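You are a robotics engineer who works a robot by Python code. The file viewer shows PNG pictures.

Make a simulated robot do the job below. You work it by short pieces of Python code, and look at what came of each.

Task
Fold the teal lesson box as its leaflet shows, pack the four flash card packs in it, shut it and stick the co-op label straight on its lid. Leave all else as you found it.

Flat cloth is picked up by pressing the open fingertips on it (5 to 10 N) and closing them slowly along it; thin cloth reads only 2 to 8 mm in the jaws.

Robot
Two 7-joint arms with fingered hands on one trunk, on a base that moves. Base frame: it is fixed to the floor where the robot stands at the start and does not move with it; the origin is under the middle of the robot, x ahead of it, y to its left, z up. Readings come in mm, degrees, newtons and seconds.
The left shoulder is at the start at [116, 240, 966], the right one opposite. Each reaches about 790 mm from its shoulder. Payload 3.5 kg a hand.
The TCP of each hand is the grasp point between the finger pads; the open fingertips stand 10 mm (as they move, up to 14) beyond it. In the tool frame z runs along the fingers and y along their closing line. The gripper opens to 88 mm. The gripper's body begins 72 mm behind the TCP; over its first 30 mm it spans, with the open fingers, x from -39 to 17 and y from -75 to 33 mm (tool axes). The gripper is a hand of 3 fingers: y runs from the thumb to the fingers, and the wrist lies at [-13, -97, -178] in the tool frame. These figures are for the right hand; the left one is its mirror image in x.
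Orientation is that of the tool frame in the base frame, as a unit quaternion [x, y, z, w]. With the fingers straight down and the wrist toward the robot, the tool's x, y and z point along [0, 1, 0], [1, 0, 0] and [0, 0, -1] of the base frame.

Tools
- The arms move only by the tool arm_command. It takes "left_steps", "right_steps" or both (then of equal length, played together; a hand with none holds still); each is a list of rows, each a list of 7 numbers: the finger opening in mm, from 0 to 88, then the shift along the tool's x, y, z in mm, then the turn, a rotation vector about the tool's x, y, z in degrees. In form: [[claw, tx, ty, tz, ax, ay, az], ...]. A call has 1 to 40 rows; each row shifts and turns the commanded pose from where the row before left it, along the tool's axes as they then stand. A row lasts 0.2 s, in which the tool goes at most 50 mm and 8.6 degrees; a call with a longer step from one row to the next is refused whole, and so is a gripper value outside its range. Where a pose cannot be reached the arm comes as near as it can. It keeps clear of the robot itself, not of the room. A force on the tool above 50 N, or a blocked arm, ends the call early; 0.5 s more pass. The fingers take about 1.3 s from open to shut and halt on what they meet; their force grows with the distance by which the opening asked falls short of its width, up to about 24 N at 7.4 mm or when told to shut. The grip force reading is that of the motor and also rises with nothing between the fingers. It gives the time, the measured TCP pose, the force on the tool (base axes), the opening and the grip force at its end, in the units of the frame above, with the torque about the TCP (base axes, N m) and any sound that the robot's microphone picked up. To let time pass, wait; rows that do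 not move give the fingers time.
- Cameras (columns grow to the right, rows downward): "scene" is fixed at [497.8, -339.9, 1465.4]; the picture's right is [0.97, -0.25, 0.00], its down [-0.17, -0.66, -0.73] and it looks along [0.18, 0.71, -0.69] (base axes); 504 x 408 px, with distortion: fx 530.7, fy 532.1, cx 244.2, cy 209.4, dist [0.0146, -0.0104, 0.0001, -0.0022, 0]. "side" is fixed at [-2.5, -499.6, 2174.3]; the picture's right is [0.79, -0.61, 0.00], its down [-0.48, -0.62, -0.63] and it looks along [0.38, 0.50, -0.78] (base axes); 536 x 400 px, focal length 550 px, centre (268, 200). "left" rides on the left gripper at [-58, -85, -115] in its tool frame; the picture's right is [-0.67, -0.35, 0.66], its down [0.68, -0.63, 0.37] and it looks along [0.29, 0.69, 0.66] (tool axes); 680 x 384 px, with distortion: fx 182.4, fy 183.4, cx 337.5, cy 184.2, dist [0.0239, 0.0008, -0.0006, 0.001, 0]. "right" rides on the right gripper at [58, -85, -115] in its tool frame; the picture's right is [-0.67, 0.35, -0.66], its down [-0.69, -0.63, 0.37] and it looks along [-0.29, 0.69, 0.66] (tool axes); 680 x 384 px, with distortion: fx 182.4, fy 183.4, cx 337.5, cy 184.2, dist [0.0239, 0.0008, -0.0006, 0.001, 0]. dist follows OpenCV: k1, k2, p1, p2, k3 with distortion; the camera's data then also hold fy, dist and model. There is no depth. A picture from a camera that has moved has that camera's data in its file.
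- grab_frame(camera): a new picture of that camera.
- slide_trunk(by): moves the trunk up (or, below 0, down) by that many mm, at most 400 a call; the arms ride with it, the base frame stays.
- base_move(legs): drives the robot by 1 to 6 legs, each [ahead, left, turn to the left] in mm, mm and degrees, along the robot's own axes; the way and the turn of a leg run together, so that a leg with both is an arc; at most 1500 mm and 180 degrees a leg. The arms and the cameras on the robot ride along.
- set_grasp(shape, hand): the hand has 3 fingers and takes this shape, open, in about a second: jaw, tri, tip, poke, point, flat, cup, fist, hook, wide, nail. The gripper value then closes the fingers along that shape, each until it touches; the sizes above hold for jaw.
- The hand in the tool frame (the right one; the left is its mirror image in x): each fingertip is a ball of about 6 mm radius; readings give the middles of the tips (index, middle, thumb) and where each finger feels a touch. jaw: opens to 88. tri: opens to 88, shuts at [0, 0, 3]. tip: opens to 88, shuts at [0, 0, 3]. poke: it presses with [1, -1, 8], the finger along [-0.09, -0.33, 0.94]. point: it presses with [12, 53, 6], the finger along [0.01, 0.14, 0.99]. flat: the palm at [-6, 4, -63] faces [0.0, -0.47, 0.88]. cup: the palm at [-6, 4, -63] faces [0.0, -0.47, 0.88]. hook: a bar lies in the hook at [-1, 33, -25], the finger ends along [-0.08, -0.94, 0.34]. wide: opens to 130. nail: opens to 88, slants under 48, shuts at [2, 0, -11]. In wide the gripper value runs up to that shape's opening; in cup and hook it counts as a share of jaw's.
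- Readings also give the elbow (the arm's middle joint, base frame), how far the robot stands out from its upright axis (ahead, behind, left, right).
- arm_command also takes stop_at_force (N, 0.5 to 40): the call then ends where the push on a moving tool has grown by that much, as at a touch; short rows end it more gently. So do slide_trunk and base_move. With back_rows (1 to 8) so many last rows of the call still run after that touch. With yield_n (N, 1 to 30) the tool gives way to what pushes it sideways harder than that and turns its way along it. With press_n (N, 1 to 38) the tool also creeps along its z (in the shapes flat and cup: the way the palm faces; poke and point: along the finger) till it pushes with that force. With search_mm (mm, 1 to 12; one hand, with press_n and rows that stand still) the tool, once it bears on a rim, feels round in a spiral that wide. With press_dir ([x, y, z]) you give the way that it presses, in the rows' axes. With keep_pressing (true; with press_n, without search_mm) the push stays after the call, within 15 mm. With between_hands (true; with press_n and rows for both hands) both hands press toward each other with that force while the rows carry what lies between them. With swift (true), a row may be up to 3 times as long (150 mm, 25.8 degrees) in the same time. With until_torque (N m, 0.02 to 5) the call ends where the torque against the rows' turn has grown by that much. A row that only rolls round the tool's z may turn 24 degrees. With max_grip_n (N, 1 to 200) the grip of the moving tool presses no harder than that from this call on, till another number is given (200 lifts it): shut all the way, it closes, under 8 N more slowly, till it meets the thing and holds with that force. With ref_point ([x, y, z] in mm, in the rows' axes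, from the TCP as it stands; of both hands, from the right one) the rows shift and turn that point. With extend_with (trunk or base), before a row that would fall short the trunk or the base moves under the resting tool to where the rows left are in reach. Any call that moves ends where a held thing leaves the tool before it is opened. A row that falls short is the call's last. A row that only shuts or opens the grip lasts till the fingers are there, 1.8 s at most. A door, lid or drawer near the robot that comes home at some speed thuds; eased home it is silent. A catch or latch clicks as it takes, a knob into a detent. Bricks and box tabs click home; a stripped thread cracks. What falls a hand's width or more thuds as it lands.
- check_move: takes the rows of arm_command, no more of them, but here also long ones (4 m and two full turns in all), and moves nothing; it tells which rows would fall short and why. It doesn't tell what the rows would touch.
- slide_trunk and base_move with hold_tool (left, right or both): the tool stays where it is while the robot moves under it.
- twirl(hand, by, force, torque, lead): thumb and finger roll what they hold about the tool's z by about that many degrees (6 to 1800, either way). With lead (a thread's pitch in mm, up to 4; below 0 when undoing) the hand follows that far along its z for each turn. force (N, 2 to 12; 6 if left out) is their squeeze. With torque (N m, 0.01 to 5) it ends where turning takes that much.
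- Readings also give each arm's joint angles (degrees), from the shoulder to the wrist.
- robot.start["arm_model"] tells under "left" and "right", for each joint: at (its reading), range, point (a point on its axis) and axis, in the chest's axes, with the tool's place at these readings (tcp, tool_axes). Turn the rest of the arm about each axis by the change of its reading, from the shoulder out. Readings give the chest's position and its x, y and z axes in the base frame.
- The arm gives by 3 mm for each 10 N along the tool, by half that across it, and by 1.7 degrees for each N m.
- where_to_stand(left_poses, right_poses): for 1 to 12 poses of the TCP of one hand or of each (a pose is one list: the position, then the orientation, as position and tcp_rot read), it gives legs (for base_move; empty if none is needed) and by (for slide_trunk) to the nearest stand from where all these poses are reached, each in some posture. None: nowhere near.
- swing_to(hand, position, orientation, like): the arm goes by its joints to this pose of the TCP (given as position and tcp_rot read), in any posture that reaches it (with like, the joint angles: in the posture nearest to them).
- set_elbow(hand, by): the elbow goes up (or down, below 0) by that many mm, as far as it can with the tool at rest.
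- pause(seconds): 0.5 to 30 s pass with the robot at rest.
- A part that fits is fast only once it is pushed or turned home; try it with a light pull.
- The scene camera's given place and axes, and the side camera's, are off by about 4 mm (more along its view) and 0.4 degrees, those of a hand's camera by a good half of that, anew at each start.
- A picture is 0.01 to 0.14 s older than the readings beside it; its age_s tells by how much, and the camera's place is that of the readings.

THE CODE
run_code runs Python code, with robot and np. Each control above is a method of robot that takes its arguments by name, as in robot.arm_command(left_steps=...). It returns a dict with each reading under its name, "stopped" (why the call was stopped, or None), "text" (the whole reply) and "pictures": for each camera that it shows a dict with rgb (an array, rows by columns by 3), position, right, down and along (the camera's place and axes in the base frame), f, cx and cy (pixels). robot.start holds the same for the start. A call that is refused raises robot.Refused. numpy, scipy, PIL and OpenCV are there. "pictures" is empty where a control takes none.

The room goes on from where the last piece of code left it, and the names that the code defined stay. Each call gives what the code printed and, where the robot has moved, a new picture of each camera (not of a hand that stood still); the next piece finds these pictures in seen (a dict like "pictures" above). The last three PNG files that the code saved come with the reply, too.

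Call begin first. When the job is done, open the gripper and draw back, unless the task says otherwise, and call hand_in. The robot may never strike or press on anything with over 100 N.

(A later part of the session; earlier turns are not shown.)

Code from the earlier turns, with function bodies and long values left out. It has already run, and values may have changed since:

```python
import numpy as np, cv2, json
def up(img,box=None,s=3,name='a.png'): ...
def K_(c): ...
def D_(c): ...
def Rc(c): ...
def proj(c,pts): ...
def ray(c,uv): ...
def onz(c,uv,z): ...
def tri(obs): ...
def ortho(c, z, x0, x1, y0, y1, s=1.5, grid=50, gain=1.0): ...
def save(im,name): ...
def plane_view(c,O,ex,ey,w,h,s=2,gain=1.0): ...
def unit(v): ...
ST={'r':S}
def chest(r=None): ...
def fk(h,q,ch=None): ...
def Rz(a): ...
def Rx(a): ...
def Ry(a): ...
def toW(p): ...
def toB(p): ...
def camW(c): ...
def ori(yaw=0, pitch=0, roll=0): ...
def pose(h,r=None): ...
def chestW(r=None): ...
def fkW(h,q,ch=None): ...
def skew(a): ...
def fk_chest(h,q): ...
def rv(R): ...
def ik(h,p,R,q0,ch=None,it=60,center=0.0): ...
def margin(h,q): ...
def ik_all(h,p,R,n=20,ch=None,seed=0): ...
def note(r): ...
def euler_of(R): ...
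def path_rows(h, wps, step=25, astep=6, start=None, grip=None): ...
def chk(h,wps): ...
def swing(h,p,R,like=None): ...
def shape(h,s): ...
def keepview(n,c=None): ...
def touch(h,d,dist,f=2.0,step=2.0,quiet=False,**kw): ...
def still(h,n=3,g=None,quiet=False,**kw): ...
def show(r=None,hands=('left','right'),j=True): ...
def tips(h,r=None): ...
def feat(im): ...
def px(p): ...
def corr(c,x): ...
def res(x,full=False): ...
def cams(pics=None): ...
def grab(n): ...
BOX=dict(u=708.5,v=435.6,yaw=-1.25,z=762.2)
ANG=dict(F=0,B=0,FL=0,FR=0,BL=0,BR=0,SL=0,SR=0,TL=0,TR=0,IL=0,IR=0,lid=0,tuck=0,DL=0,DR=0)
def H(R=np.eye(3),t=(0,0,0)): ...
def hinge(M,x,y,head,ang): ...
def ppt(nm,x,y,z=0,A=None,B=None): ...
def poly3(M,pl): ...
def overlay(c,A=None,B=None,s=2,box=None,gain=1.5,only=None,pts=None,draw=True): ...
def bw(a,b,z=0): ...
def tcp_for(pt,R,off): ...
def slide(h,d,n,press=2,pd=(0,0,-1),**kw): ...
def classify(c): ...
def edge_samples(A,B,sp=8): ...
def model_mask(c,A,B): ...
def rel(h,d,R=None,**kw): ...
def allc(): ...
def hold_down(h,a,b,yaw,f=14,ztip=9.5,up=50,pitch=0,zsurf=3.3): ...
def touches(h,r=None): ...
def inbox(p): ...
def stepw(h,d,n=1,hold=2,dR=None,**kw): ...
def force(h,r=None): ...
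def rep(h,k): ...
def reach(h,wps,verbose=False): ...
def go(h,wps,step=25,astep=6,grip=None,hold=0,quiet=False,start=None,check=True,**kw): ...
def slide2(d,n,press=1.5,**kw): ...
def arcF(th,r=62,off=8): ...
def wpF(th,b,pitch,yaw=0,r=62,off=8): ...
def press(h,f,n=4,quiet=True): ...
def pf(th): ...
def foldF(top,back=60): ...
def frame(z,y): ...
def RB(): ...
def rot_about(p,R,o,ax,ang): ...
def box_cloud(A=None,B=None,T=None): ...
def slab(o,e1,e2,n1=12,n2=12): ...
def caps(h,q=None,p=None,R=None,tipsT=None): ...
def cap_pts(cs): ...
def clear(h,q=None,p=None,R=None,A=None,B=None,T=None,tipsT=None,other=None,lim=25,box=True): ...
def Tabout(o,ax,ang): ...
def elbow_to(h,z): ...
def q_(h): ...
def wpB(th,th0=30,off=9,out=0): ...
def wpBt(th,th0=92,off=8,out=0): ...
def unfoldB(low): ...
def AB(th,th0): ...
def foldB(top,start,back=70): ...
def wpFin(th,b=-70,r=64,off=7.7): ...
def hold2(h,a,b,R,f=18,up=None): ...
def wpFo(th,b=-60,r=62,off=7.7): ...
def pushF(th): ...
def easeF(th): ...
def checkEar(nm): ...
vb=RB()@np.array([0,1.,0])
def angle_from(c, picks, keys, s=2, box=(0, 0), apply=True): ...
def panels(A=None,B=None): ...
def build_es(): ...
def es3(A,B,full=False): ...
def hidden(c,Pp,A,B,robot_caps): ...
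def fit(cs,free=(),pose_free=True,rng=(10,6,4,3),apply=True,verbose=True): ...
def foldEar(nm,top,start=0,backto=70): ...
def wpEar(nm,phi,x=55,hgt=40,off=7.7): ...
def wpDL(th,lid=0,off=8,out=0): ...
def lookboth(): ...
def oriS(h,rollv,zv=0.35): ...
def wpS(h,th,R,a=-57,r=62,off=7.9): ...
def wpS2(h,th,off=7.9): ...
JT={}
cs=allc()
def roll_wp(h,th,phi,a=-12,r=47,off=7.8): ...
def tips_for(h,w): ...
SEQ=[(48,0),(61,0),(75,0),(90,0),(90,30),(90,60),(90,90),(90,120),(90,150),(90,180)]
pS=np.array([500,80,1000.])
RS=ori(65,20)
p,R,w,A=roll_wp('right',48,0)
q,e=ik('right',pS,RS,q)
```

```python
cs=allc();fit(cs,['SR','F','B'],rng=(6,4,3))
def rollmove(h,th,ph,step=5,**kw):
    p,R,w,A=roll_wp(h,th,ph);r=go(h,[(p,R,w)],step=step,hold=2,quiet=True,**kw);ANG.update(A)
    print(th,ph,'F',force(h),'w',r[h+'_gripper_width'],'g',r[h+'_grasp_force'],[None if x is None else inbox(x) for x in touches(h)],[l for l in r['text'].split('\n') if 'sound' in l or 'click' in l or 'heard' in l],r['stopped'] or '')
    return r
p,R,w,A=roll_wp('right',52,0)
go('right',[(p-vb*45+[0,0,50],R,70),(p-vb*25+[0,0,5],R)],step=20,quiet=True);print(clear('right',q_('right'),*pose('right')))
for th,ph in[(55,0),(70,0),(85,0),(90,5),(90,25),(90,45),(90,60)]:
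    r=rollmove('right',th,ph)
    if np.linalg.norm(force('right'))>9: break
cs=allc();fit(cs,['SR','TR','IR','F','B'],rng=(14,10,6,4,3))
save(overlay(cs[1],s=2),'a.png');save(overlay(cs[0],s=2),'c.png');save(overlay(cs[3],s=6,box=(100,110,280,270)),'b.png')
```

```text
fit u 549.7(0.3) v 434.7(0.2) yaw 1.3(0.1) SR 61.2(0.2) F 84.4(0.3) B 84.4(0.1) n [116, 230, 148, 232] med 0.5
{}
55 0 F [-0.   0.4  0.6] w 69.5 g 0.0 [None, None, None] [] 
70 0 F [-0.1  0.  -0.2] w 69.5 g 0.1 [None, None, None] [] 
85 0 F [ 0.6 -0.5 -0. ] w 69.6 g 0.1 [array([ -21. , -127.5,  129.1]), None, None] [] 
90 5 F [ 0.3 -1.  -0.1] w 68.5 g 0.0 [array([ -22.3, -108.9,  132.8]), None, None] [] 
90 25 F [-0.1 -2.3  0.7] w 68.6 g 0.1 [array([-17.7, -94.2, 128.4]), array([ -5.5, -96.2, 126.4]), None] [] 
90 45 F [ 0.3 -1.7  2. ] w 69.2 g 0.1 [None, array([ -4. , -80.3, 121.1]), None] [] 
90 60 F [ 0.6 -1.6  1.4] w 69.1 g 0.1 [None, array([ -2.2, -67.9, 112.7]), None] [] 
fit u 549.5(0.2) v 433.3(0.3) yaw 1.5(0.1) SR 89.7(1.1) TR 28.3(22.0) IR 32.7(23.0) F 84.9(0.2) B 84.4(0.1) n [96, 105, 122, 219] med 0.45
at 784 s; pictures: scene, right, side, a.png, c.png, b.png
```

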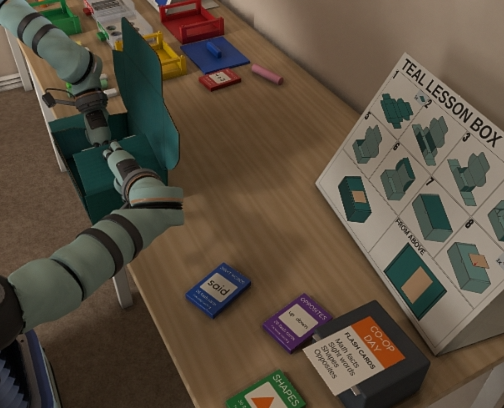

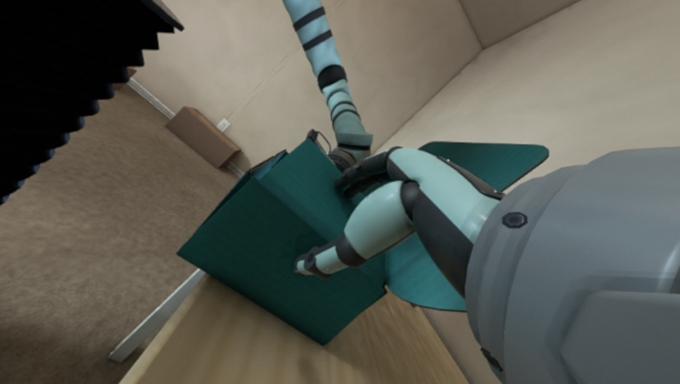

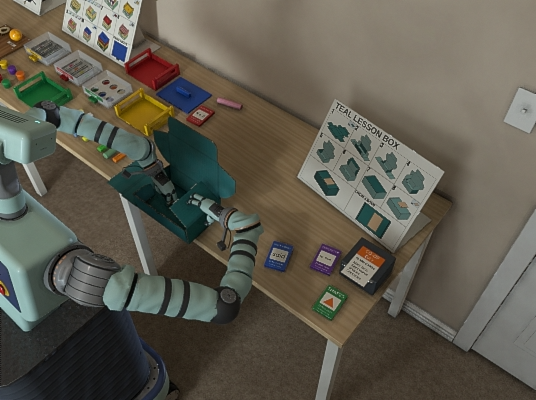

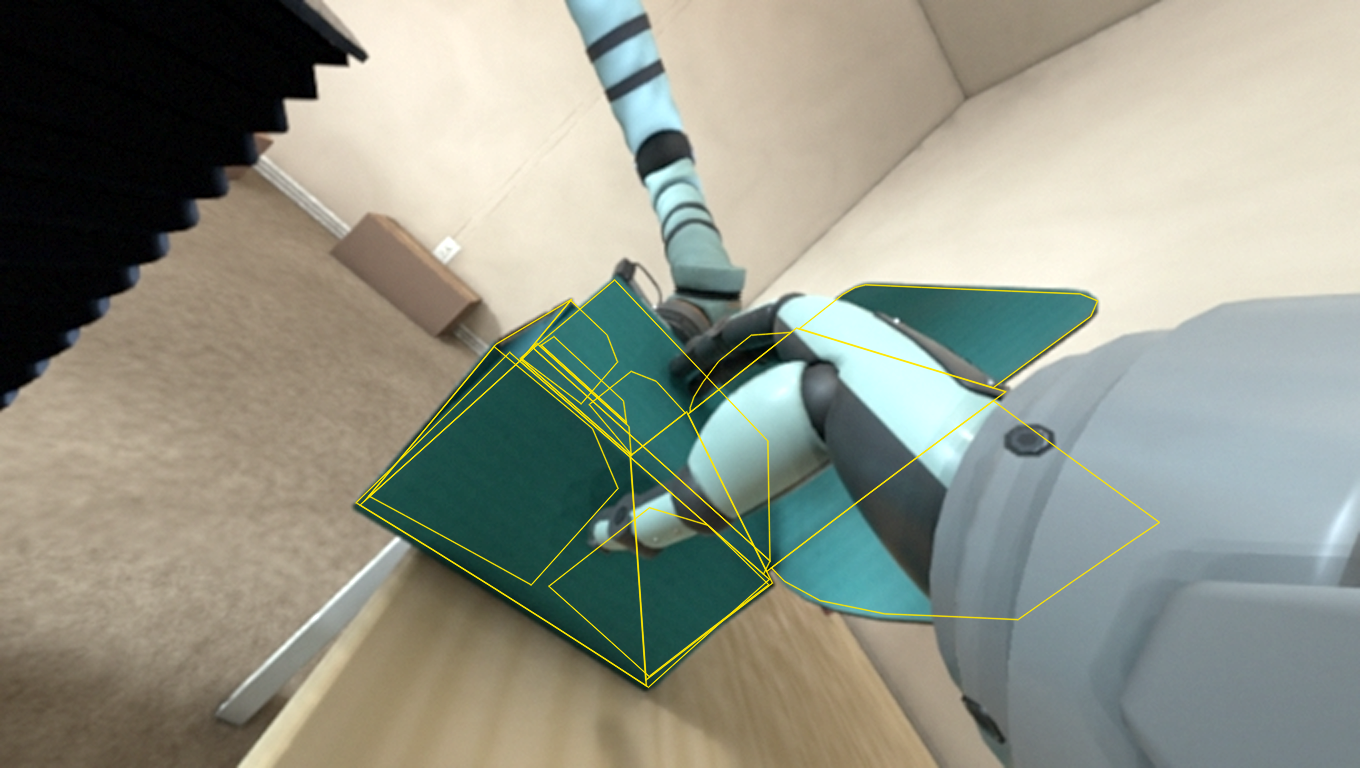

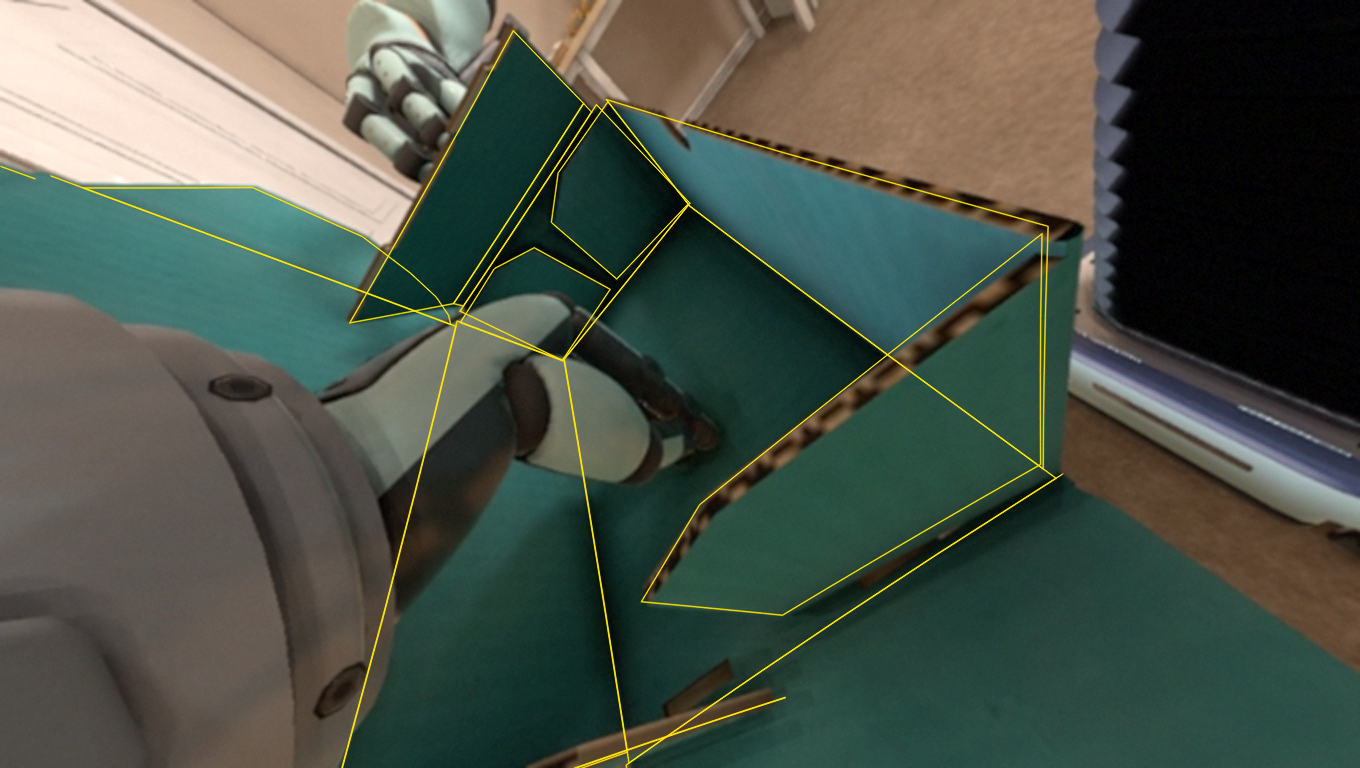

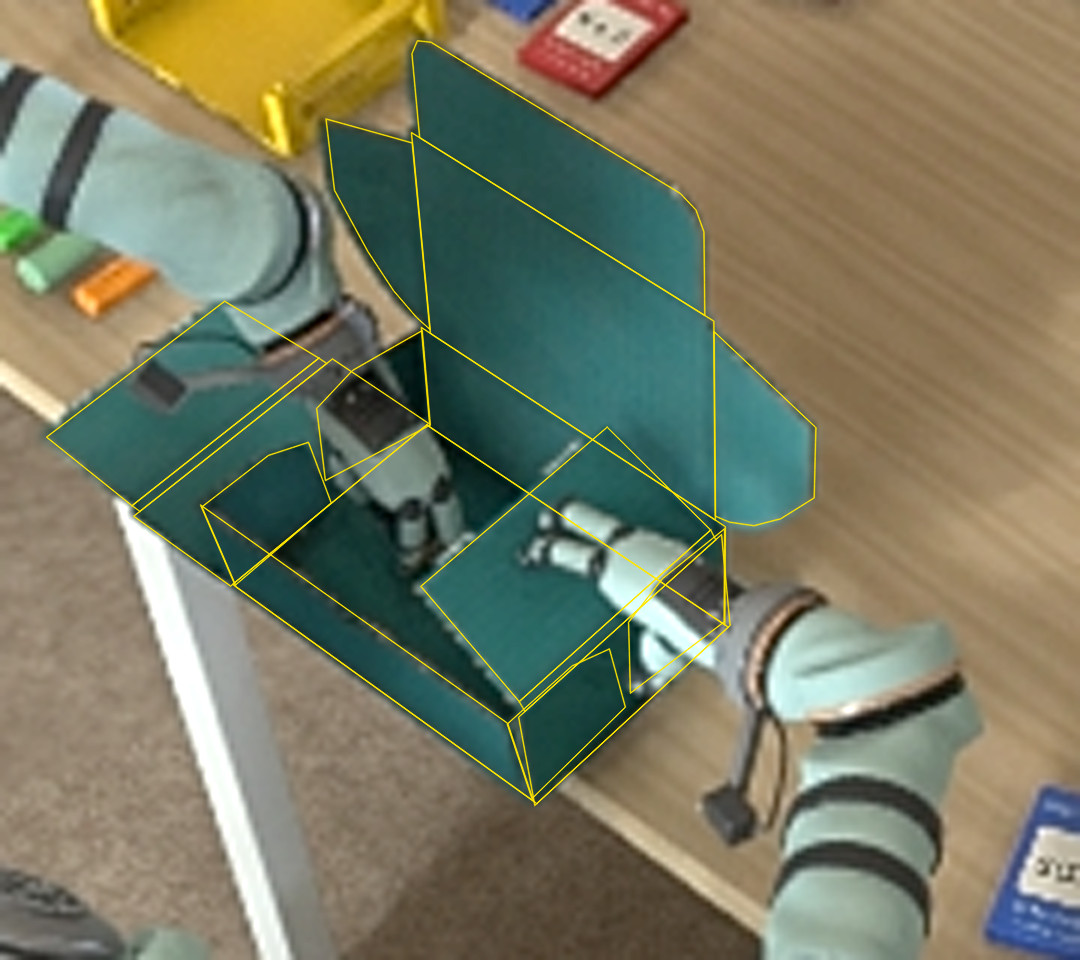

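```python
for th,ph in[(90,75),(90,90),(90,100),(90,110),(90,120),(90,130),(90,140),(90,150)]:
    r=rollmove('right',th,ph,step=4)
    if np.linalg.norm(force('right'))>9: break
cs=allc();fit(cs,['SR','IR','F','B'],rng=(10,6,4,3))
save(overlay(cs[1],s=2),'a.png');save(overlay(cs[0],s=3,box=(150,0,500,300),gain=2.2,draw=False),'c.png');save(overlay(cs[3],s=6,box=(100,110,280,270)),'b.png')
```

```text
90 75 F [ 0.7 -1.1  2.1] w 69.6 g 0.1 [array([-18.1, -65.9,  97.6]), array([ -3.7, -62.5,  99.1]), None] [] 
90 90 F [-0.7 -0.4  2.1] w 69.6 g 0.1 [None, array([ -3.5, -58.6,  86.6]), None] [] 
90 100 F [ 0.2 -2.   3. ] w 64.5 g 2.3 [array([-17.9, -61.6,  79.2]), array([ -2.9, -62.4,  78.7]), array([ -13. , -116.5,   37.8])] [] 
90 110 F [-1.2 -1.6  1.8] w 57.3 g 1.1 [array([-17.6, -61.9,  71.5]), array([ -3.7, -62.3,  70.9]), array([ -13.5, -114.7,   39.2])] [] 
90 120 F [-1.7 -1.4  3.5] w 52.1 g 1.4 [array([-16.2, -63.7,  61. ]), array([ -1.5, -65.7,  61.1]), array([ -10.8, -115.3,   37.8])] [] 
90 130 F [ 0.7 -0.5  2.4] w 44.6 g 1.2 [array([-16.5, -70.4,  52.6]), array([ -2. , -70.4,  53.2]), array([ -11.5, -115. ,   35.2])] [] 
90 140 F [ 1.3 -0.5  1.5] w 37.5 g 1.0 [array([-16.7, -75.3,  47.7]), array([ -3.7, -75.6,  46.5]), array([ -12.5, -115.5,   36.7])] [] 
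90 150 F [ 0.  -0.9  1.1] w 34.4 g 1.0 [array([-16.3, -80.6,  41.8]), array([ -2.2, -79.8,  42.1]), array([ -11.2, -115.5,   36.5])] [] 
fit u 550.1(0.3) v 434.7(0.2) yaw 1.4(0.1) SR 89.8(0.5) IR 75.0(33.3) F 84.1(0.3) B 85.9(0.1) n [84, 117, 142, 193] med 0.39
at 795 s; pictures: scene, right, side, a.png, c.png, b.png
```

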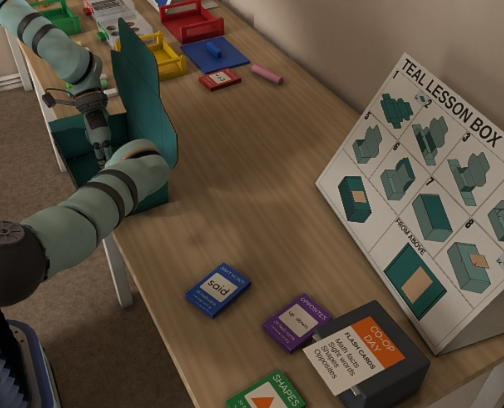

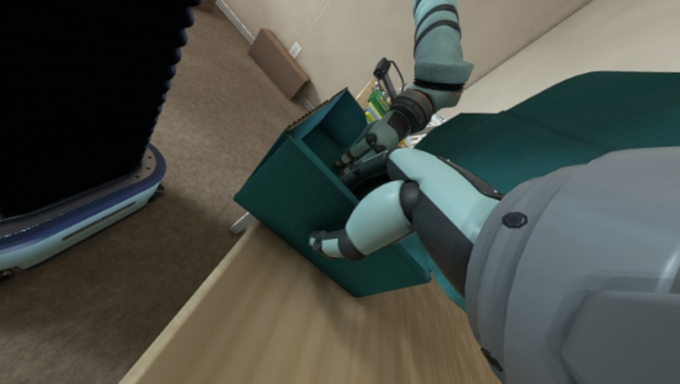

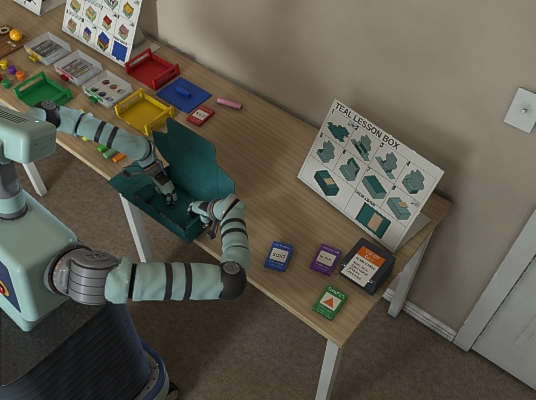

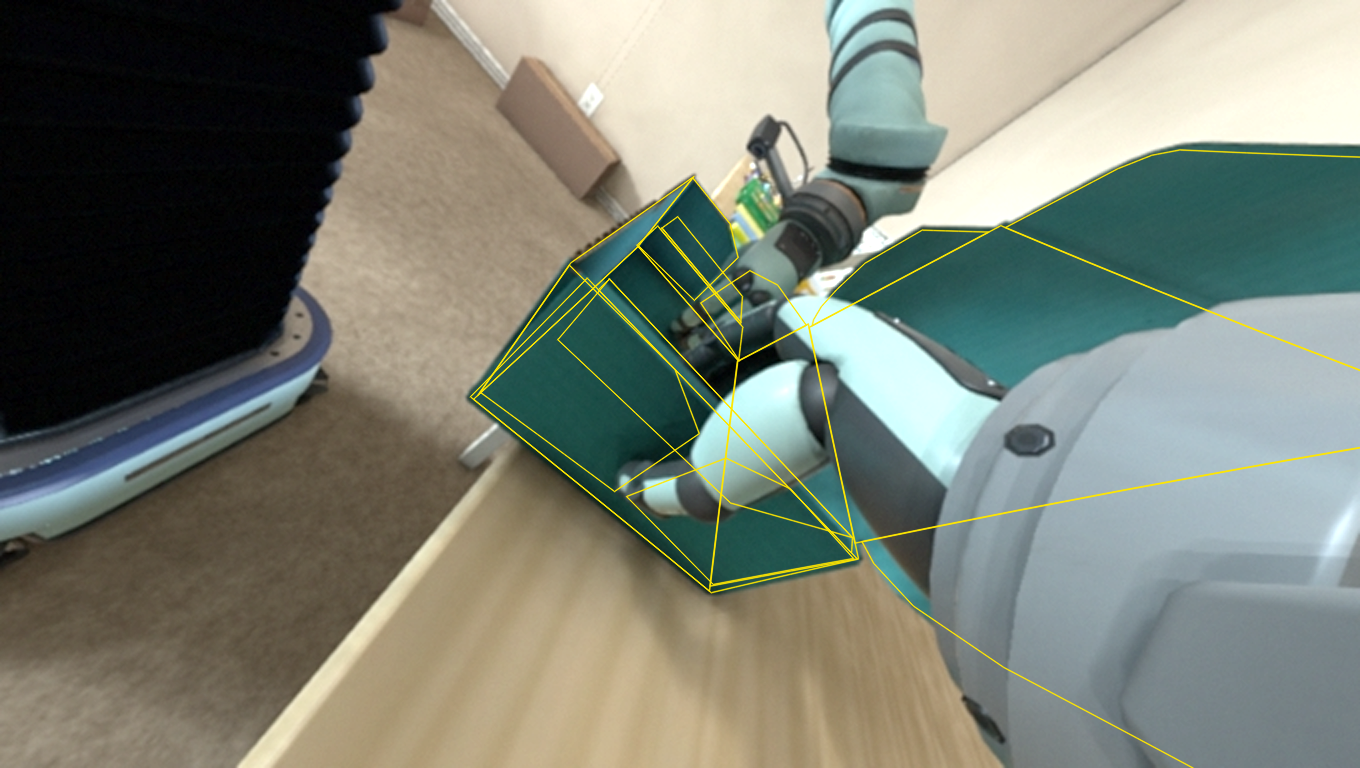

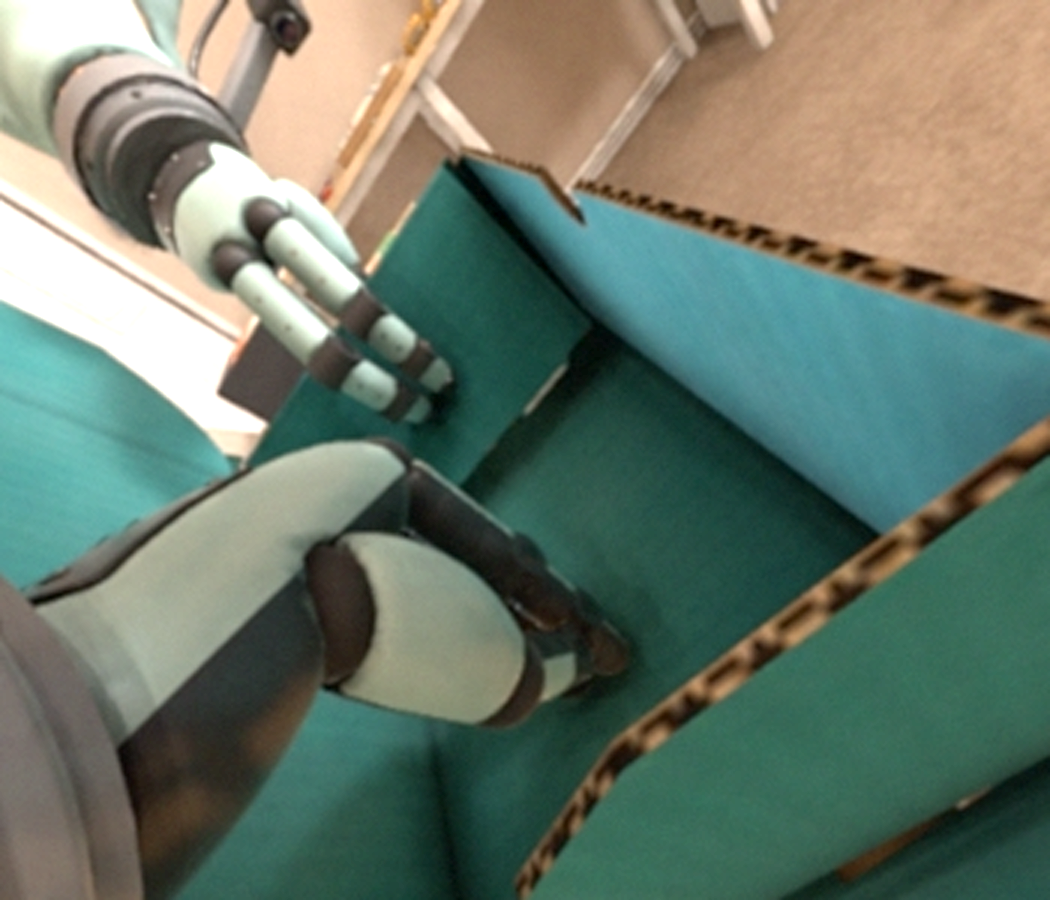

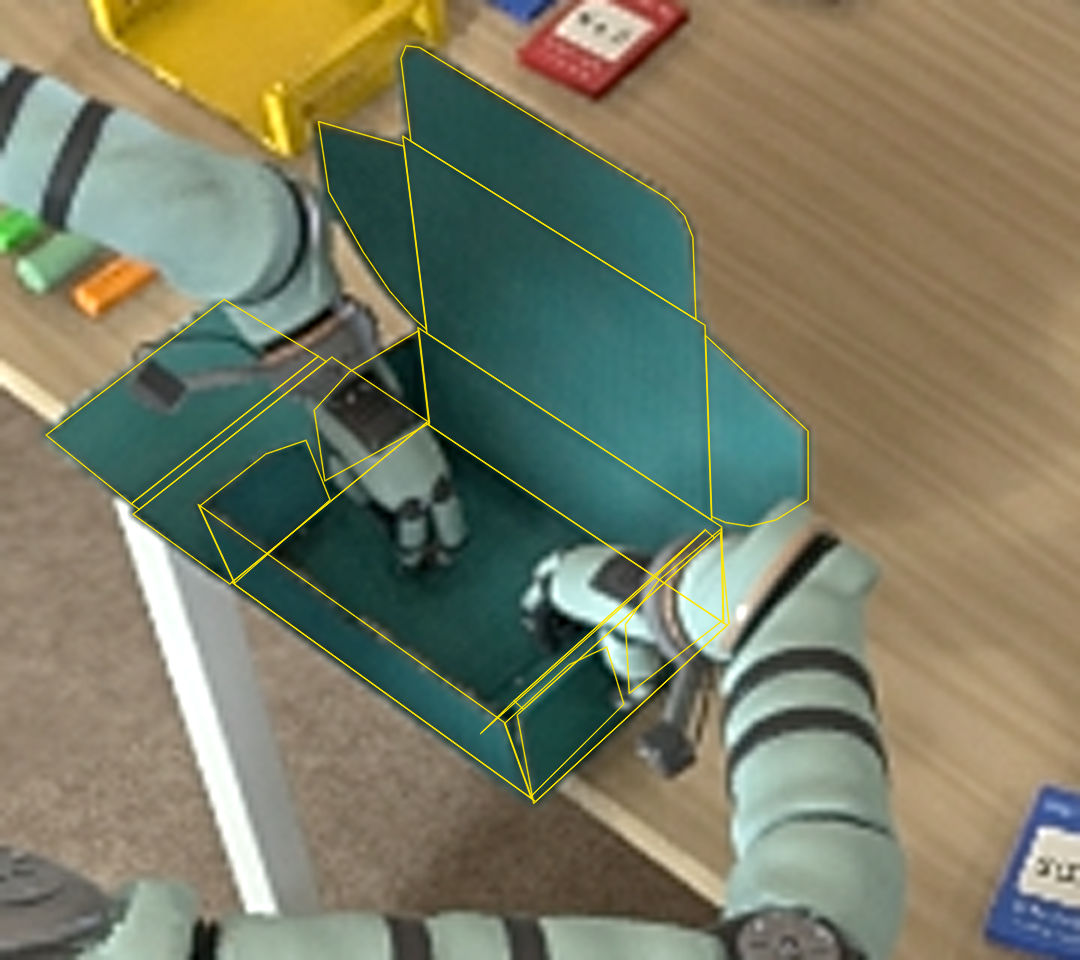

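```python
for th,ph in[(90,160),(90,170),(90,180)]:
    r=rollmove('right',th,ph,step=3);show(r,('right',),0)
    if np.linalg.norm(force('right'))>12: break
r=still('right',4,g=0);print(r['text'])
c=grab('left');save(overlay(c,s=3,box=(150,0,500,300),gain=2.2,draw=False),'c.png')
```

```text
90 160 F [-0.2 -4.4 -0.1] w 25.0 g 2.0 [None, array([ -3.5, -90. ,  38.1]), array([ -11.9, -116.3,   37.5])] [] 
R [540.  330.  801.7] ypr [91.6  4.3  0.1] F [-0.2 -4.4 -0.1] w 25.0 g 2.0 
  | right_touch: [-, [-9.2, 14.1, 4.2], [-0.7, -12.2, 2.8]]
90 170 F [-0.8 -2.2  5.8] w 21.4 g 8.3 [array([-18.5, -94.3,  34.8]), array([ -3.6, -95.5,  34.3]), array([ -13.5, -116.8,   36.5])] [] 
R [539.1 327.4 799.2] ypr [91.2  0.1  0.2] F [-0.8 -2.2  5.8] w 21.4 g 8.3 
  | right_touch: [[4.9, 12.7, 3.9], [-10.0, 11.5, 4.4], [-0.2, -9.8, 2.2]]
90 180 F [-2.1  3.7 10.6] w 20.6 g 24.3 [array([-17.1, -94.8,  35.3]), array([ -2.5, -94.2,  32.8]), array([ -11.6, -117.3,   36.4])] [] 
R [540.3 326.3 798.7] ypr [91.4  0.3 -0.2] F [-2.1  3.7 10.6] w 20.6 g 24.3 
  | right_touch: [[4.7, 13.3, 3.0], [-9.9, 13.9, 5.5], [-0.8, -9.2, 1.7]]
R [540.4 326.3 798.7] ypr [91.4  0.3 -0.2] F [-2.6  3.8 11.5] w 20.6 g 24.2 q [ 73  57 -77  93 -84  55 110]
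  | right_touch: [[5.4, 13.4, 3.4], [-10.3, 14.2, 6.0], [-0.2, -9.3, 2.1]]
time_s: 799.4
left_position: [433.9, 579.2, 771.0]
left_tcp_rot: [0.994, 0.108, 0.007, 0.03]
left_force: [3.9, -2.3, 21.6]
left_mean force: [3.22, -1.79, 22.75]
left_still pressing with: 22
left_moment: [0.02, 0.0, -0.01]
left_gripper_width: 0.0
left_grasp_force: 24.2
left_shape: jaw
left_fingertips: [[-4.9, -3.3, 2.1], [8.9, -0.5, 2.2], [0.2, 2.1, 0.0]]
left_joint angles: [78.7, 43.5, -85.9, 86.0, 121.8, -41.3, -38.5]
left_elbow: [230.6, 868.0, 1053.4]
right_position: [460.8, 431.5, 798.7]
right_tcp_rot: [-0.117, 0.993, 0.003, 0.001]
right_force: [-3.4, 2.7, 11.3]
right_mean force: [-3.36, 3.14, 11.52]
right_moment: [0.16, 0.07, 0.06]
right_gripper_width: 20.6
right_grasp_force: 24.2
right_shape: jaw
right_fingertips: [[4.7, 16.2, 2.5], [-8.8, 17.4, 2.0], [-0.7, -12.8, 2.8]]
right_touch: [[5.4, 13.4, 3.4], [-10.3, 14.2, 6.0], [-0.2, -9.3, 2.1]]
right_joint angles: [73.2, 56.7, -76.6, 92.7, -83.5, 55.0, 110.1]
right_elbow: [353.7, 105.5, 1064.4]
right joints allow a turn about the tool's z of: [30.0, -270.0]
trunk travel left (down, up): [-196.0, 259.0]
robot x, y, heading: [-47.0, 449.3, 11.9]
stands out: [566.0, 248.0, 426.0, 488.0]
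chest position: [-23.9, 453.3, 1116.5]
chest axes: [[0.9629, 0.2034, -0.1774], [-0.2067, 0.9784, 0.0], [0.1736, 0.0367, 0.9841]]
at 799 s; pictures: scene, right, side, c.png
```

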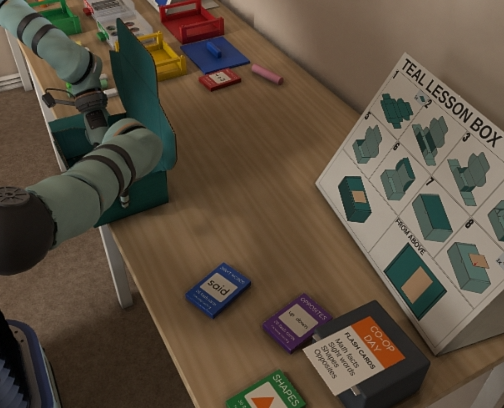

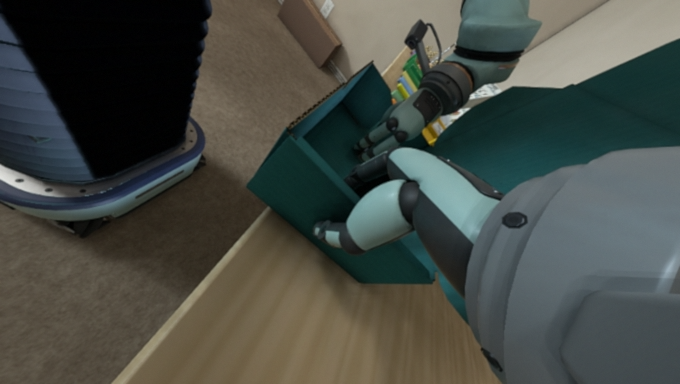

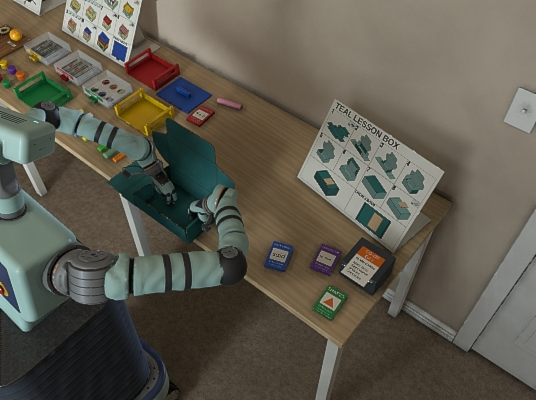

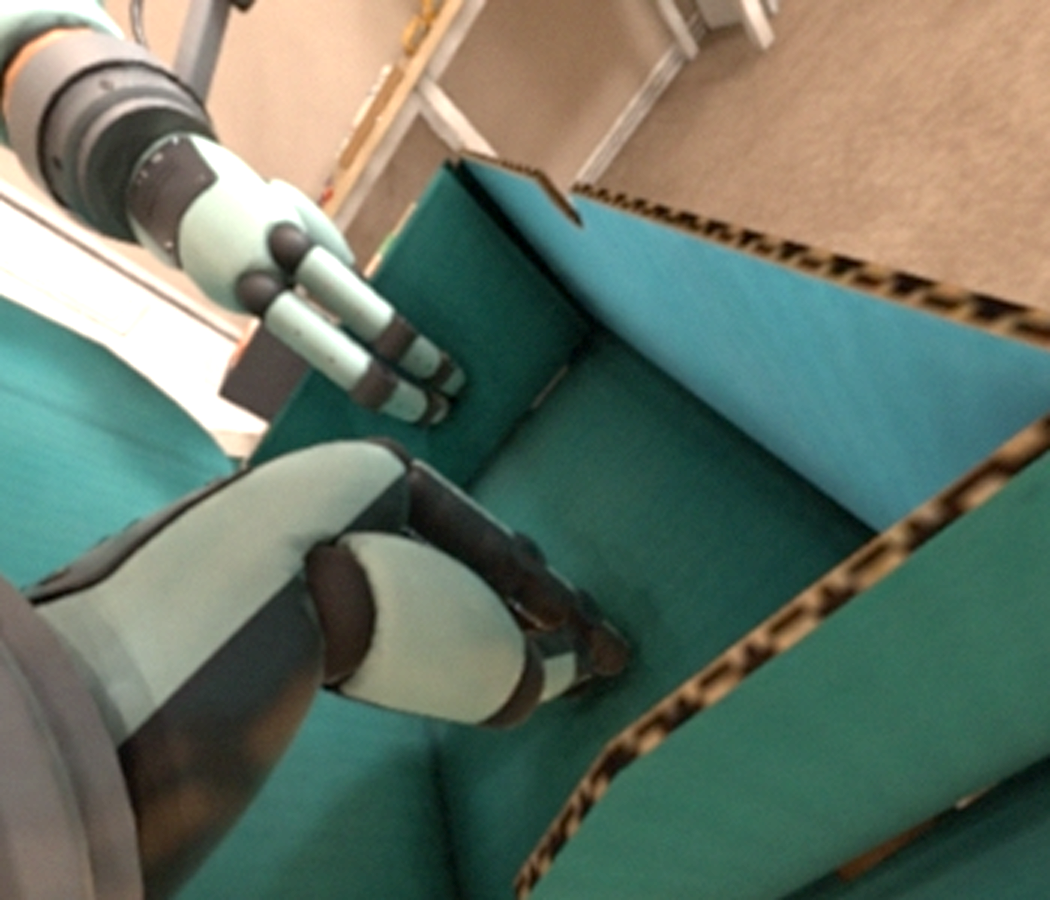

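```python
def st(h,r=None):
    r=r or ST['r'];known=('time_s','left_','right_','trunk travel','robot x','stands out','chest ','left joints','right joints')
    print('tcp',inbox(pose(h)[0]),'pitch',round(euler_of(pose(h)[1])[1],1),'F',force(h),'w',r[h+'_gripper_width'],'g',r[h+'_grasp_force'],[None if x is None else inbox(x) for x in touches(h)],[l for l in r['text'].split('\n') if l.strip() and not l.startswith(known)])
ub=RB()@np.array([1.,0,0])
for i in range(3):
    stepw('right',(0,0.7,1.3),1,3);st('right')
    if force('right')[2]<1: break
for i in range(3):
    if ST['r']['right_gripper_width']<12: break
    stepw('right',(0,0,0.6),2,3,dR=ub*3);st('right')
```

```text
tcp [ -12.3 -108.3   38.5] pitch 0.2 F [-3.   3.6  7.4] w 20.4 g 23.6 [array([-16.7, -94.9,  35.8]), array([ -2. , -93.2,  33.9]), array([ -13. , -117. ,   36.9])] []
tcp [ -12.  -108.2   38.7] pitch 0.2 F [-3.6  2.2  5.1] w 20.0 g 23.6 [array([-16.4, -94.5,  35.2]), array([ -2.1, -95.5,  33.5]), array([ -13. , -117.5,   37.2])] []
tcp [ -12.2 -108.6   39.8] pitch 0.1 F [-1.9  1.9  2.8] w 20.0 g 24.1 [array([-17.3, -96. ,  36.8]), array([ -1.9, -95.5,  34.6]), array([ -13.4, -117.6,   37.6])] []
tcp [ -10.8 -109.6   39.1] pitch 2.7 F [-2.6  0.2 -0.4] w 18.4 g 24.1 [array([-15.9, -97.3,  37. ]), array([ -1.6, -97.6,  36.6]), array([ -12.4, -117. ,   37.1])] []
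tcp [ -11.7 -109.8   38.6] pitch 5.5 F [-3.3 -1.8  0.1] w 17.1 g 24.2 [array([-16. , -99.6,  37.1]), array([ -1.3, -98.7,  36.7]), array([ -11.5, -116.3,   35.9])] []
tcp [ -11.2 -112.    40.4] pitch 8.3 F [-3.5 -4.  -0.2] w 16.3 g 23.7 [array([ -15.1, -102.5,   39.2]), array([  -1.3, -101.8,   40.3]), array([ -11.3, -119.4,   37.3])] []
at 806 s; pictures: scene, right, side
```

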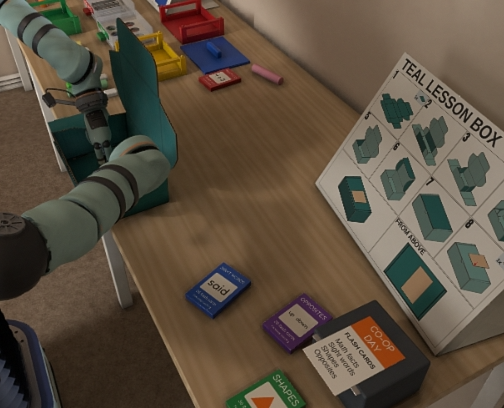

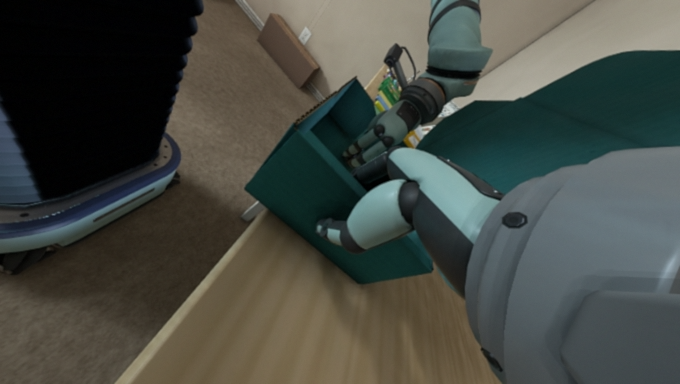

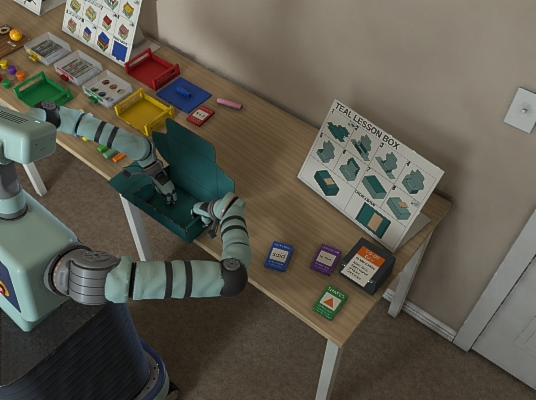

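```python
for i in range(4):
    f=force('right')
    stepw('right',(-0.3*(f[0]<-2),np.clip(f[1]*0.35,-1.5,1.5),np.clip((f[2]+1)*0.3,-1,1)),2,3,dR=ub*2.5);st('right')
    if ST['r']['right_gripper_width']<11.5: break
c=grab('left');save(overlay(c,s=5,box=(230,30,420,200),gain=2.6,draw=False),'c.png')
c=grab('right');save(overlay(c,s=3,box=(180,40,480,320),gain=1.8),'a.png')
```

```text
tcp [ -11.8 -112.7   39.4] pitch 11.4 F [-0.8 -4.9 -0.1] w 11.9 g 23.8 [array([ -16.3, -108.4,   41.3]), array([  -2.4, -107.9,   40.1]), array([ -10.8, -117.5,   37. ])] []
tcp [ -11.2 -113.2   40.4] pitch 13.8 F [-1.3 -2.7  0.1] w 10.3 g 24.1 [array([ -15.7, -106.9,   40.8]), array([  -2.3, -106.8,   41. ]), array([ -11.5, -117.1,   37.4])] []
at 810 s; pictures: scene, right, side, c.png, a.png
```

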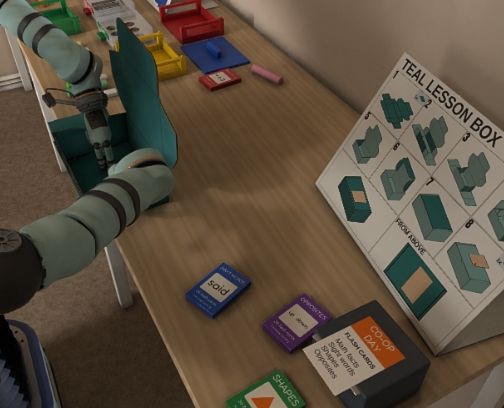

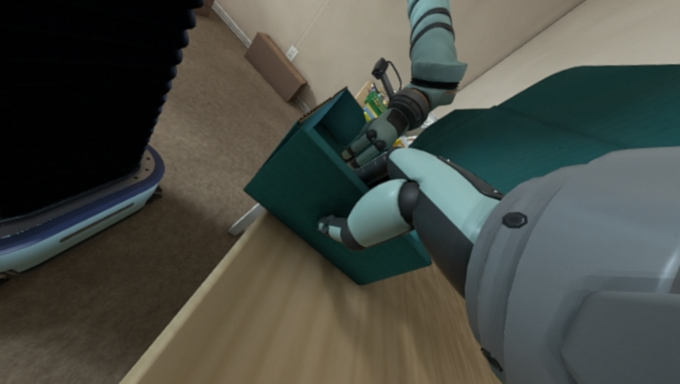

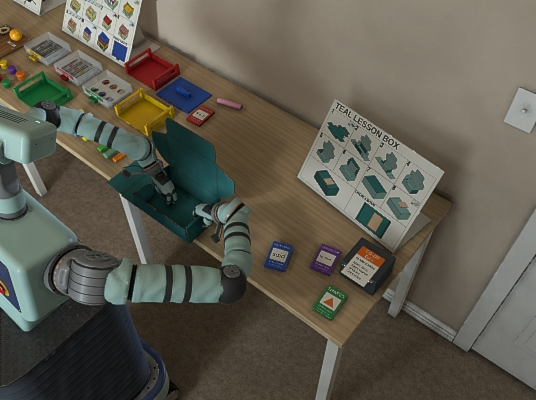

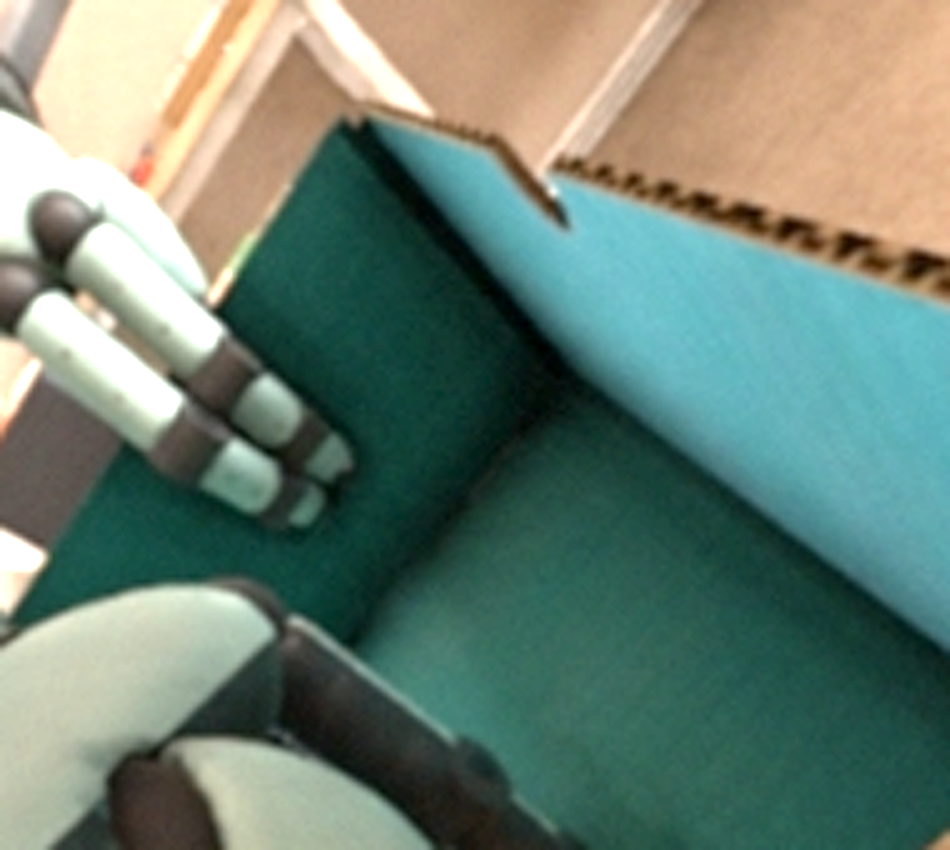

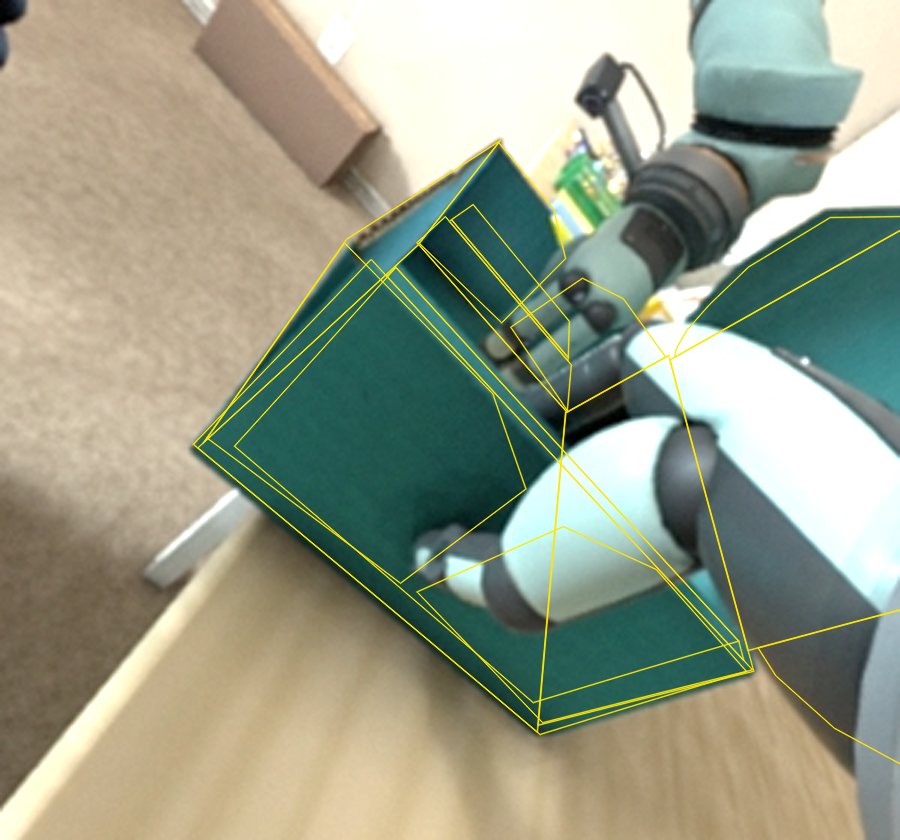

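```python
for i in range(5):
    f=force('right')
    r=stepw('right',(0,np.clip(f[1]*0.3,-1.5,1.5),np.clip((f[2]-2)*0.3,-1,1)),2,3,dR=-ub*3);st('right')
c=grab('left');save(overlay(c,s=5,box=(230,30,420,200),gain=2.6,draw=False),'c.png')
```

```text
tcp [ -10.7 -113.8   40.1] pitch 10.8 F [-0.1  0.5 -0.1] w 10.1 g 23.8 [array([ -18.4, -107.1,   40.2]), array([  -1.5, -108. ,   40.4]), array([ -11.4, -117.1,   37.4])] []
tcp [ -10.8 -113.6   39.8] pitch 7.6 F [2.4 1.8 0. ] w 10.1 g 24.4 [array([ -18.3, -108. ,   39.4]), array([  -2. , -107.6,   38.1]), array([ -10.6, -118.3,   37.4])] []
tcp [ -10.9 -113.4   39.8] pitch 5.3 F [2.8 0.4 0.6] w 10.0 g 23.8 [array([ -18.5, -108.3,   38.5]), array([  -2. , -107. ,   39.5]), array([ -12.1, -117.6,   37.7])] []
tcp [ -11.  -113.4   40.1] pitch 1.9 F [ 3.6  1.4 -0.1] w 9.3 g 24.3 [array([ -18.4, -107.8,   38.4]), array([  -2.4, -107.6,   37.8]), array([ -12.1, -117.5,   38. ])] []
tcp [ -10.3 -111.8   39.1] pitch -1.0 F [3.  0.2 2.5] w 9.2 g 23.8 [array([ -17.1, -106.3,   38. ]), array([  -0.7, -107.3,   37.3]), array([ -11.2, -115.3,   37.5])] []
at 816 s; pictures: scene, right, side, c.png
```

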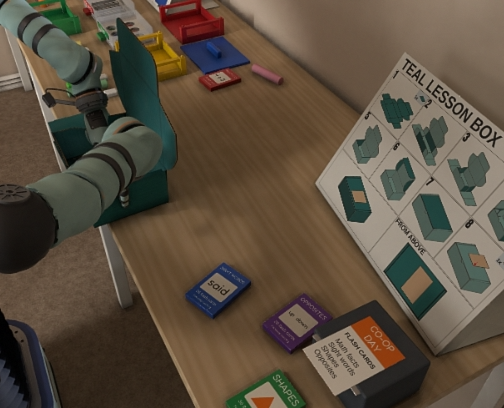

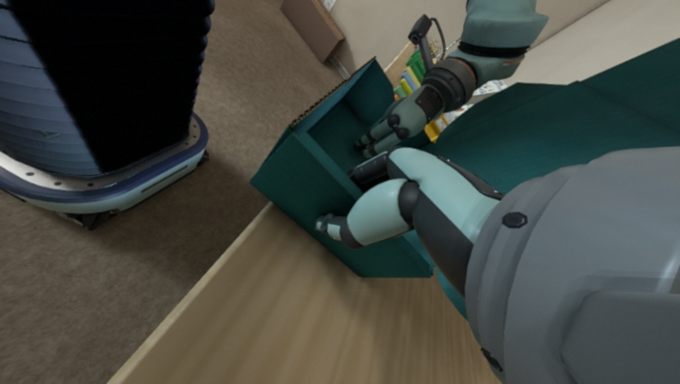

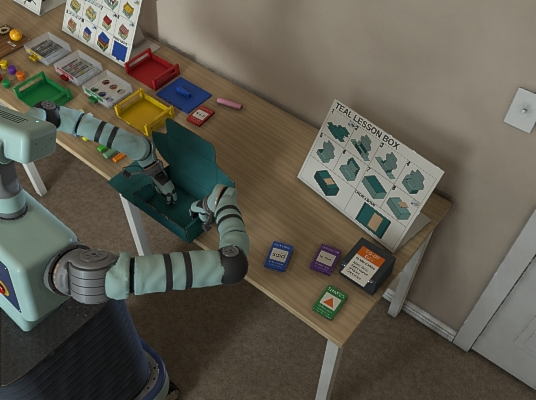

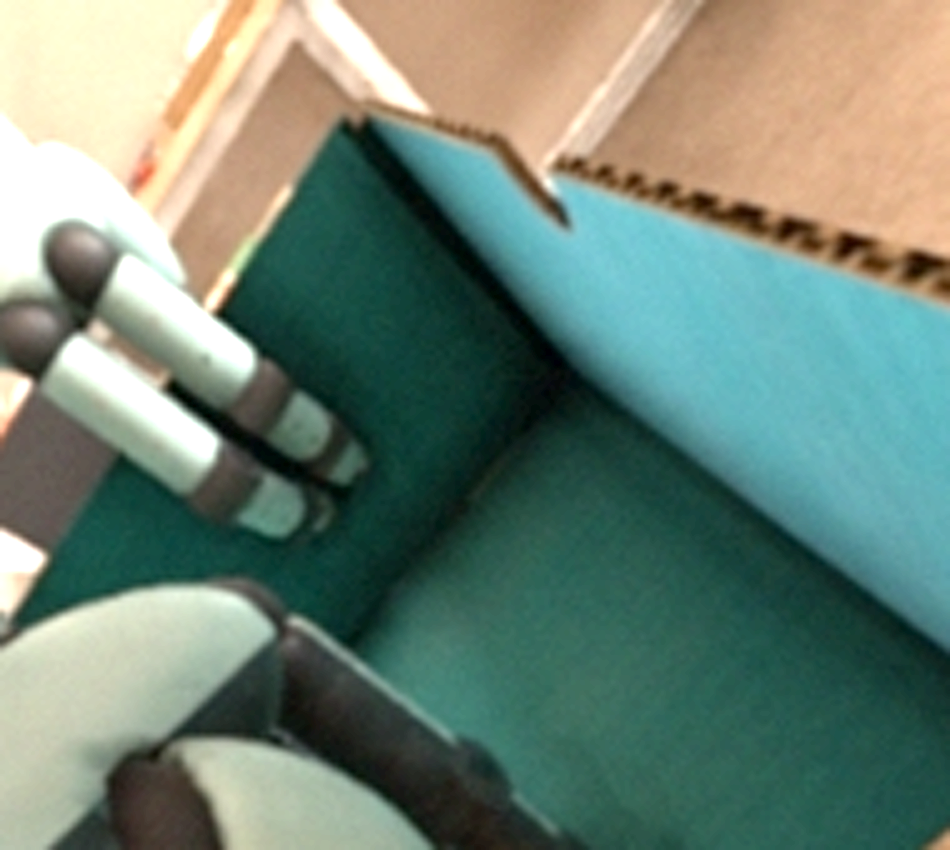

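```python
KNOWN={'time_s','trunk travel left (down, up)','robot x, y, heading','stands out','chest position','chest axes'}|{h+k for h in('left','right') for k in('_position','_tcp_rot','_force','_mean force','_moment','_gripper_width','_grasp_force','_shape','_fingertips','_joint angles','_elbow','_touch','_still pressing with'," joints allow a turn about the tool's z of")}
LOG=[]
def note(r):
    d=dict(ST['r']);d.update(r);ST['r']=d;LOG.append(r['text'])
    for l in r['text'].split('\n'):
        if l.strip() and l.split(':')[0] not in KNOWN and not l.startswith('stopped in'): print('  >>',l)
    return r
print([k for k in ST['r'] if k not in KNOWN])
r=still('right',3,g=16);st('right')
r=still('right',3,g=26);st('right')
c=grab('left');save(overlay(c,s=5,box=(230,30,420,200),gain=2.6,draw=False),'c.png')
```

```text
['stopped', 'text', 'pictures', 'stopped in row 30 (right hand)', 'stopped in row 7 (right hand)', 'stopped in row 6 (right hand)', 'stopped in row 8 (left hand)', 'stopped in row 14 (right hand)', 'stopped in row 5 (right hand)', 'stopped in row 9 (left hand)', 'stopped in row 8 (right hand)', 'left hand out of reach, approached as far as the arm can', 'stopped in row 10 (left hand)', 'stopped in row 12 (left hand)', 'stopped in row 10 (right hand)', 'stopped in row 11 (left hand)', 'stopped in row 9 (right hand)']
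  >> heard: click, click
R [540.3 322.4 800.4] ypr [91.4 -1.1 -0.3] F [0.6 0.3 0.8] w 12.9 g 0.0 q [ 74  57 -77  94 -85  55 112]
  | right_touch: [[7.3, 4.7, 1.4], [-8.7, 4.6, 2.3], [1.8, -4.2, 2.5]]
  | heard: click, click
tcp [ -12.5 -112.    39.9] pitch -1.1 F [0.6 0.3 0.8] w 12.9 g 0.0 [array([ -19.8, -107.3,   38.4]), array([  -3.8, -107.4,   37.6]), array([ -14.3, -116.2,   37.5])] ['heard: click, click']
R [542.1 320.5 798. ] ypr [91.4 -1.1 -0.3] F [ 0.   0.4 -0.1] w 27.1 g 0.1 q [ 74  57 -77  93 -85  55 112]
tcp [ -10.8 -113.9   37.5] pitch -1.1 F [ 0.   0.4 -0.1] w 27.1 g 0.1 [None, None, None] []
at 819 s; pictures: scene, right, side, c.png
```

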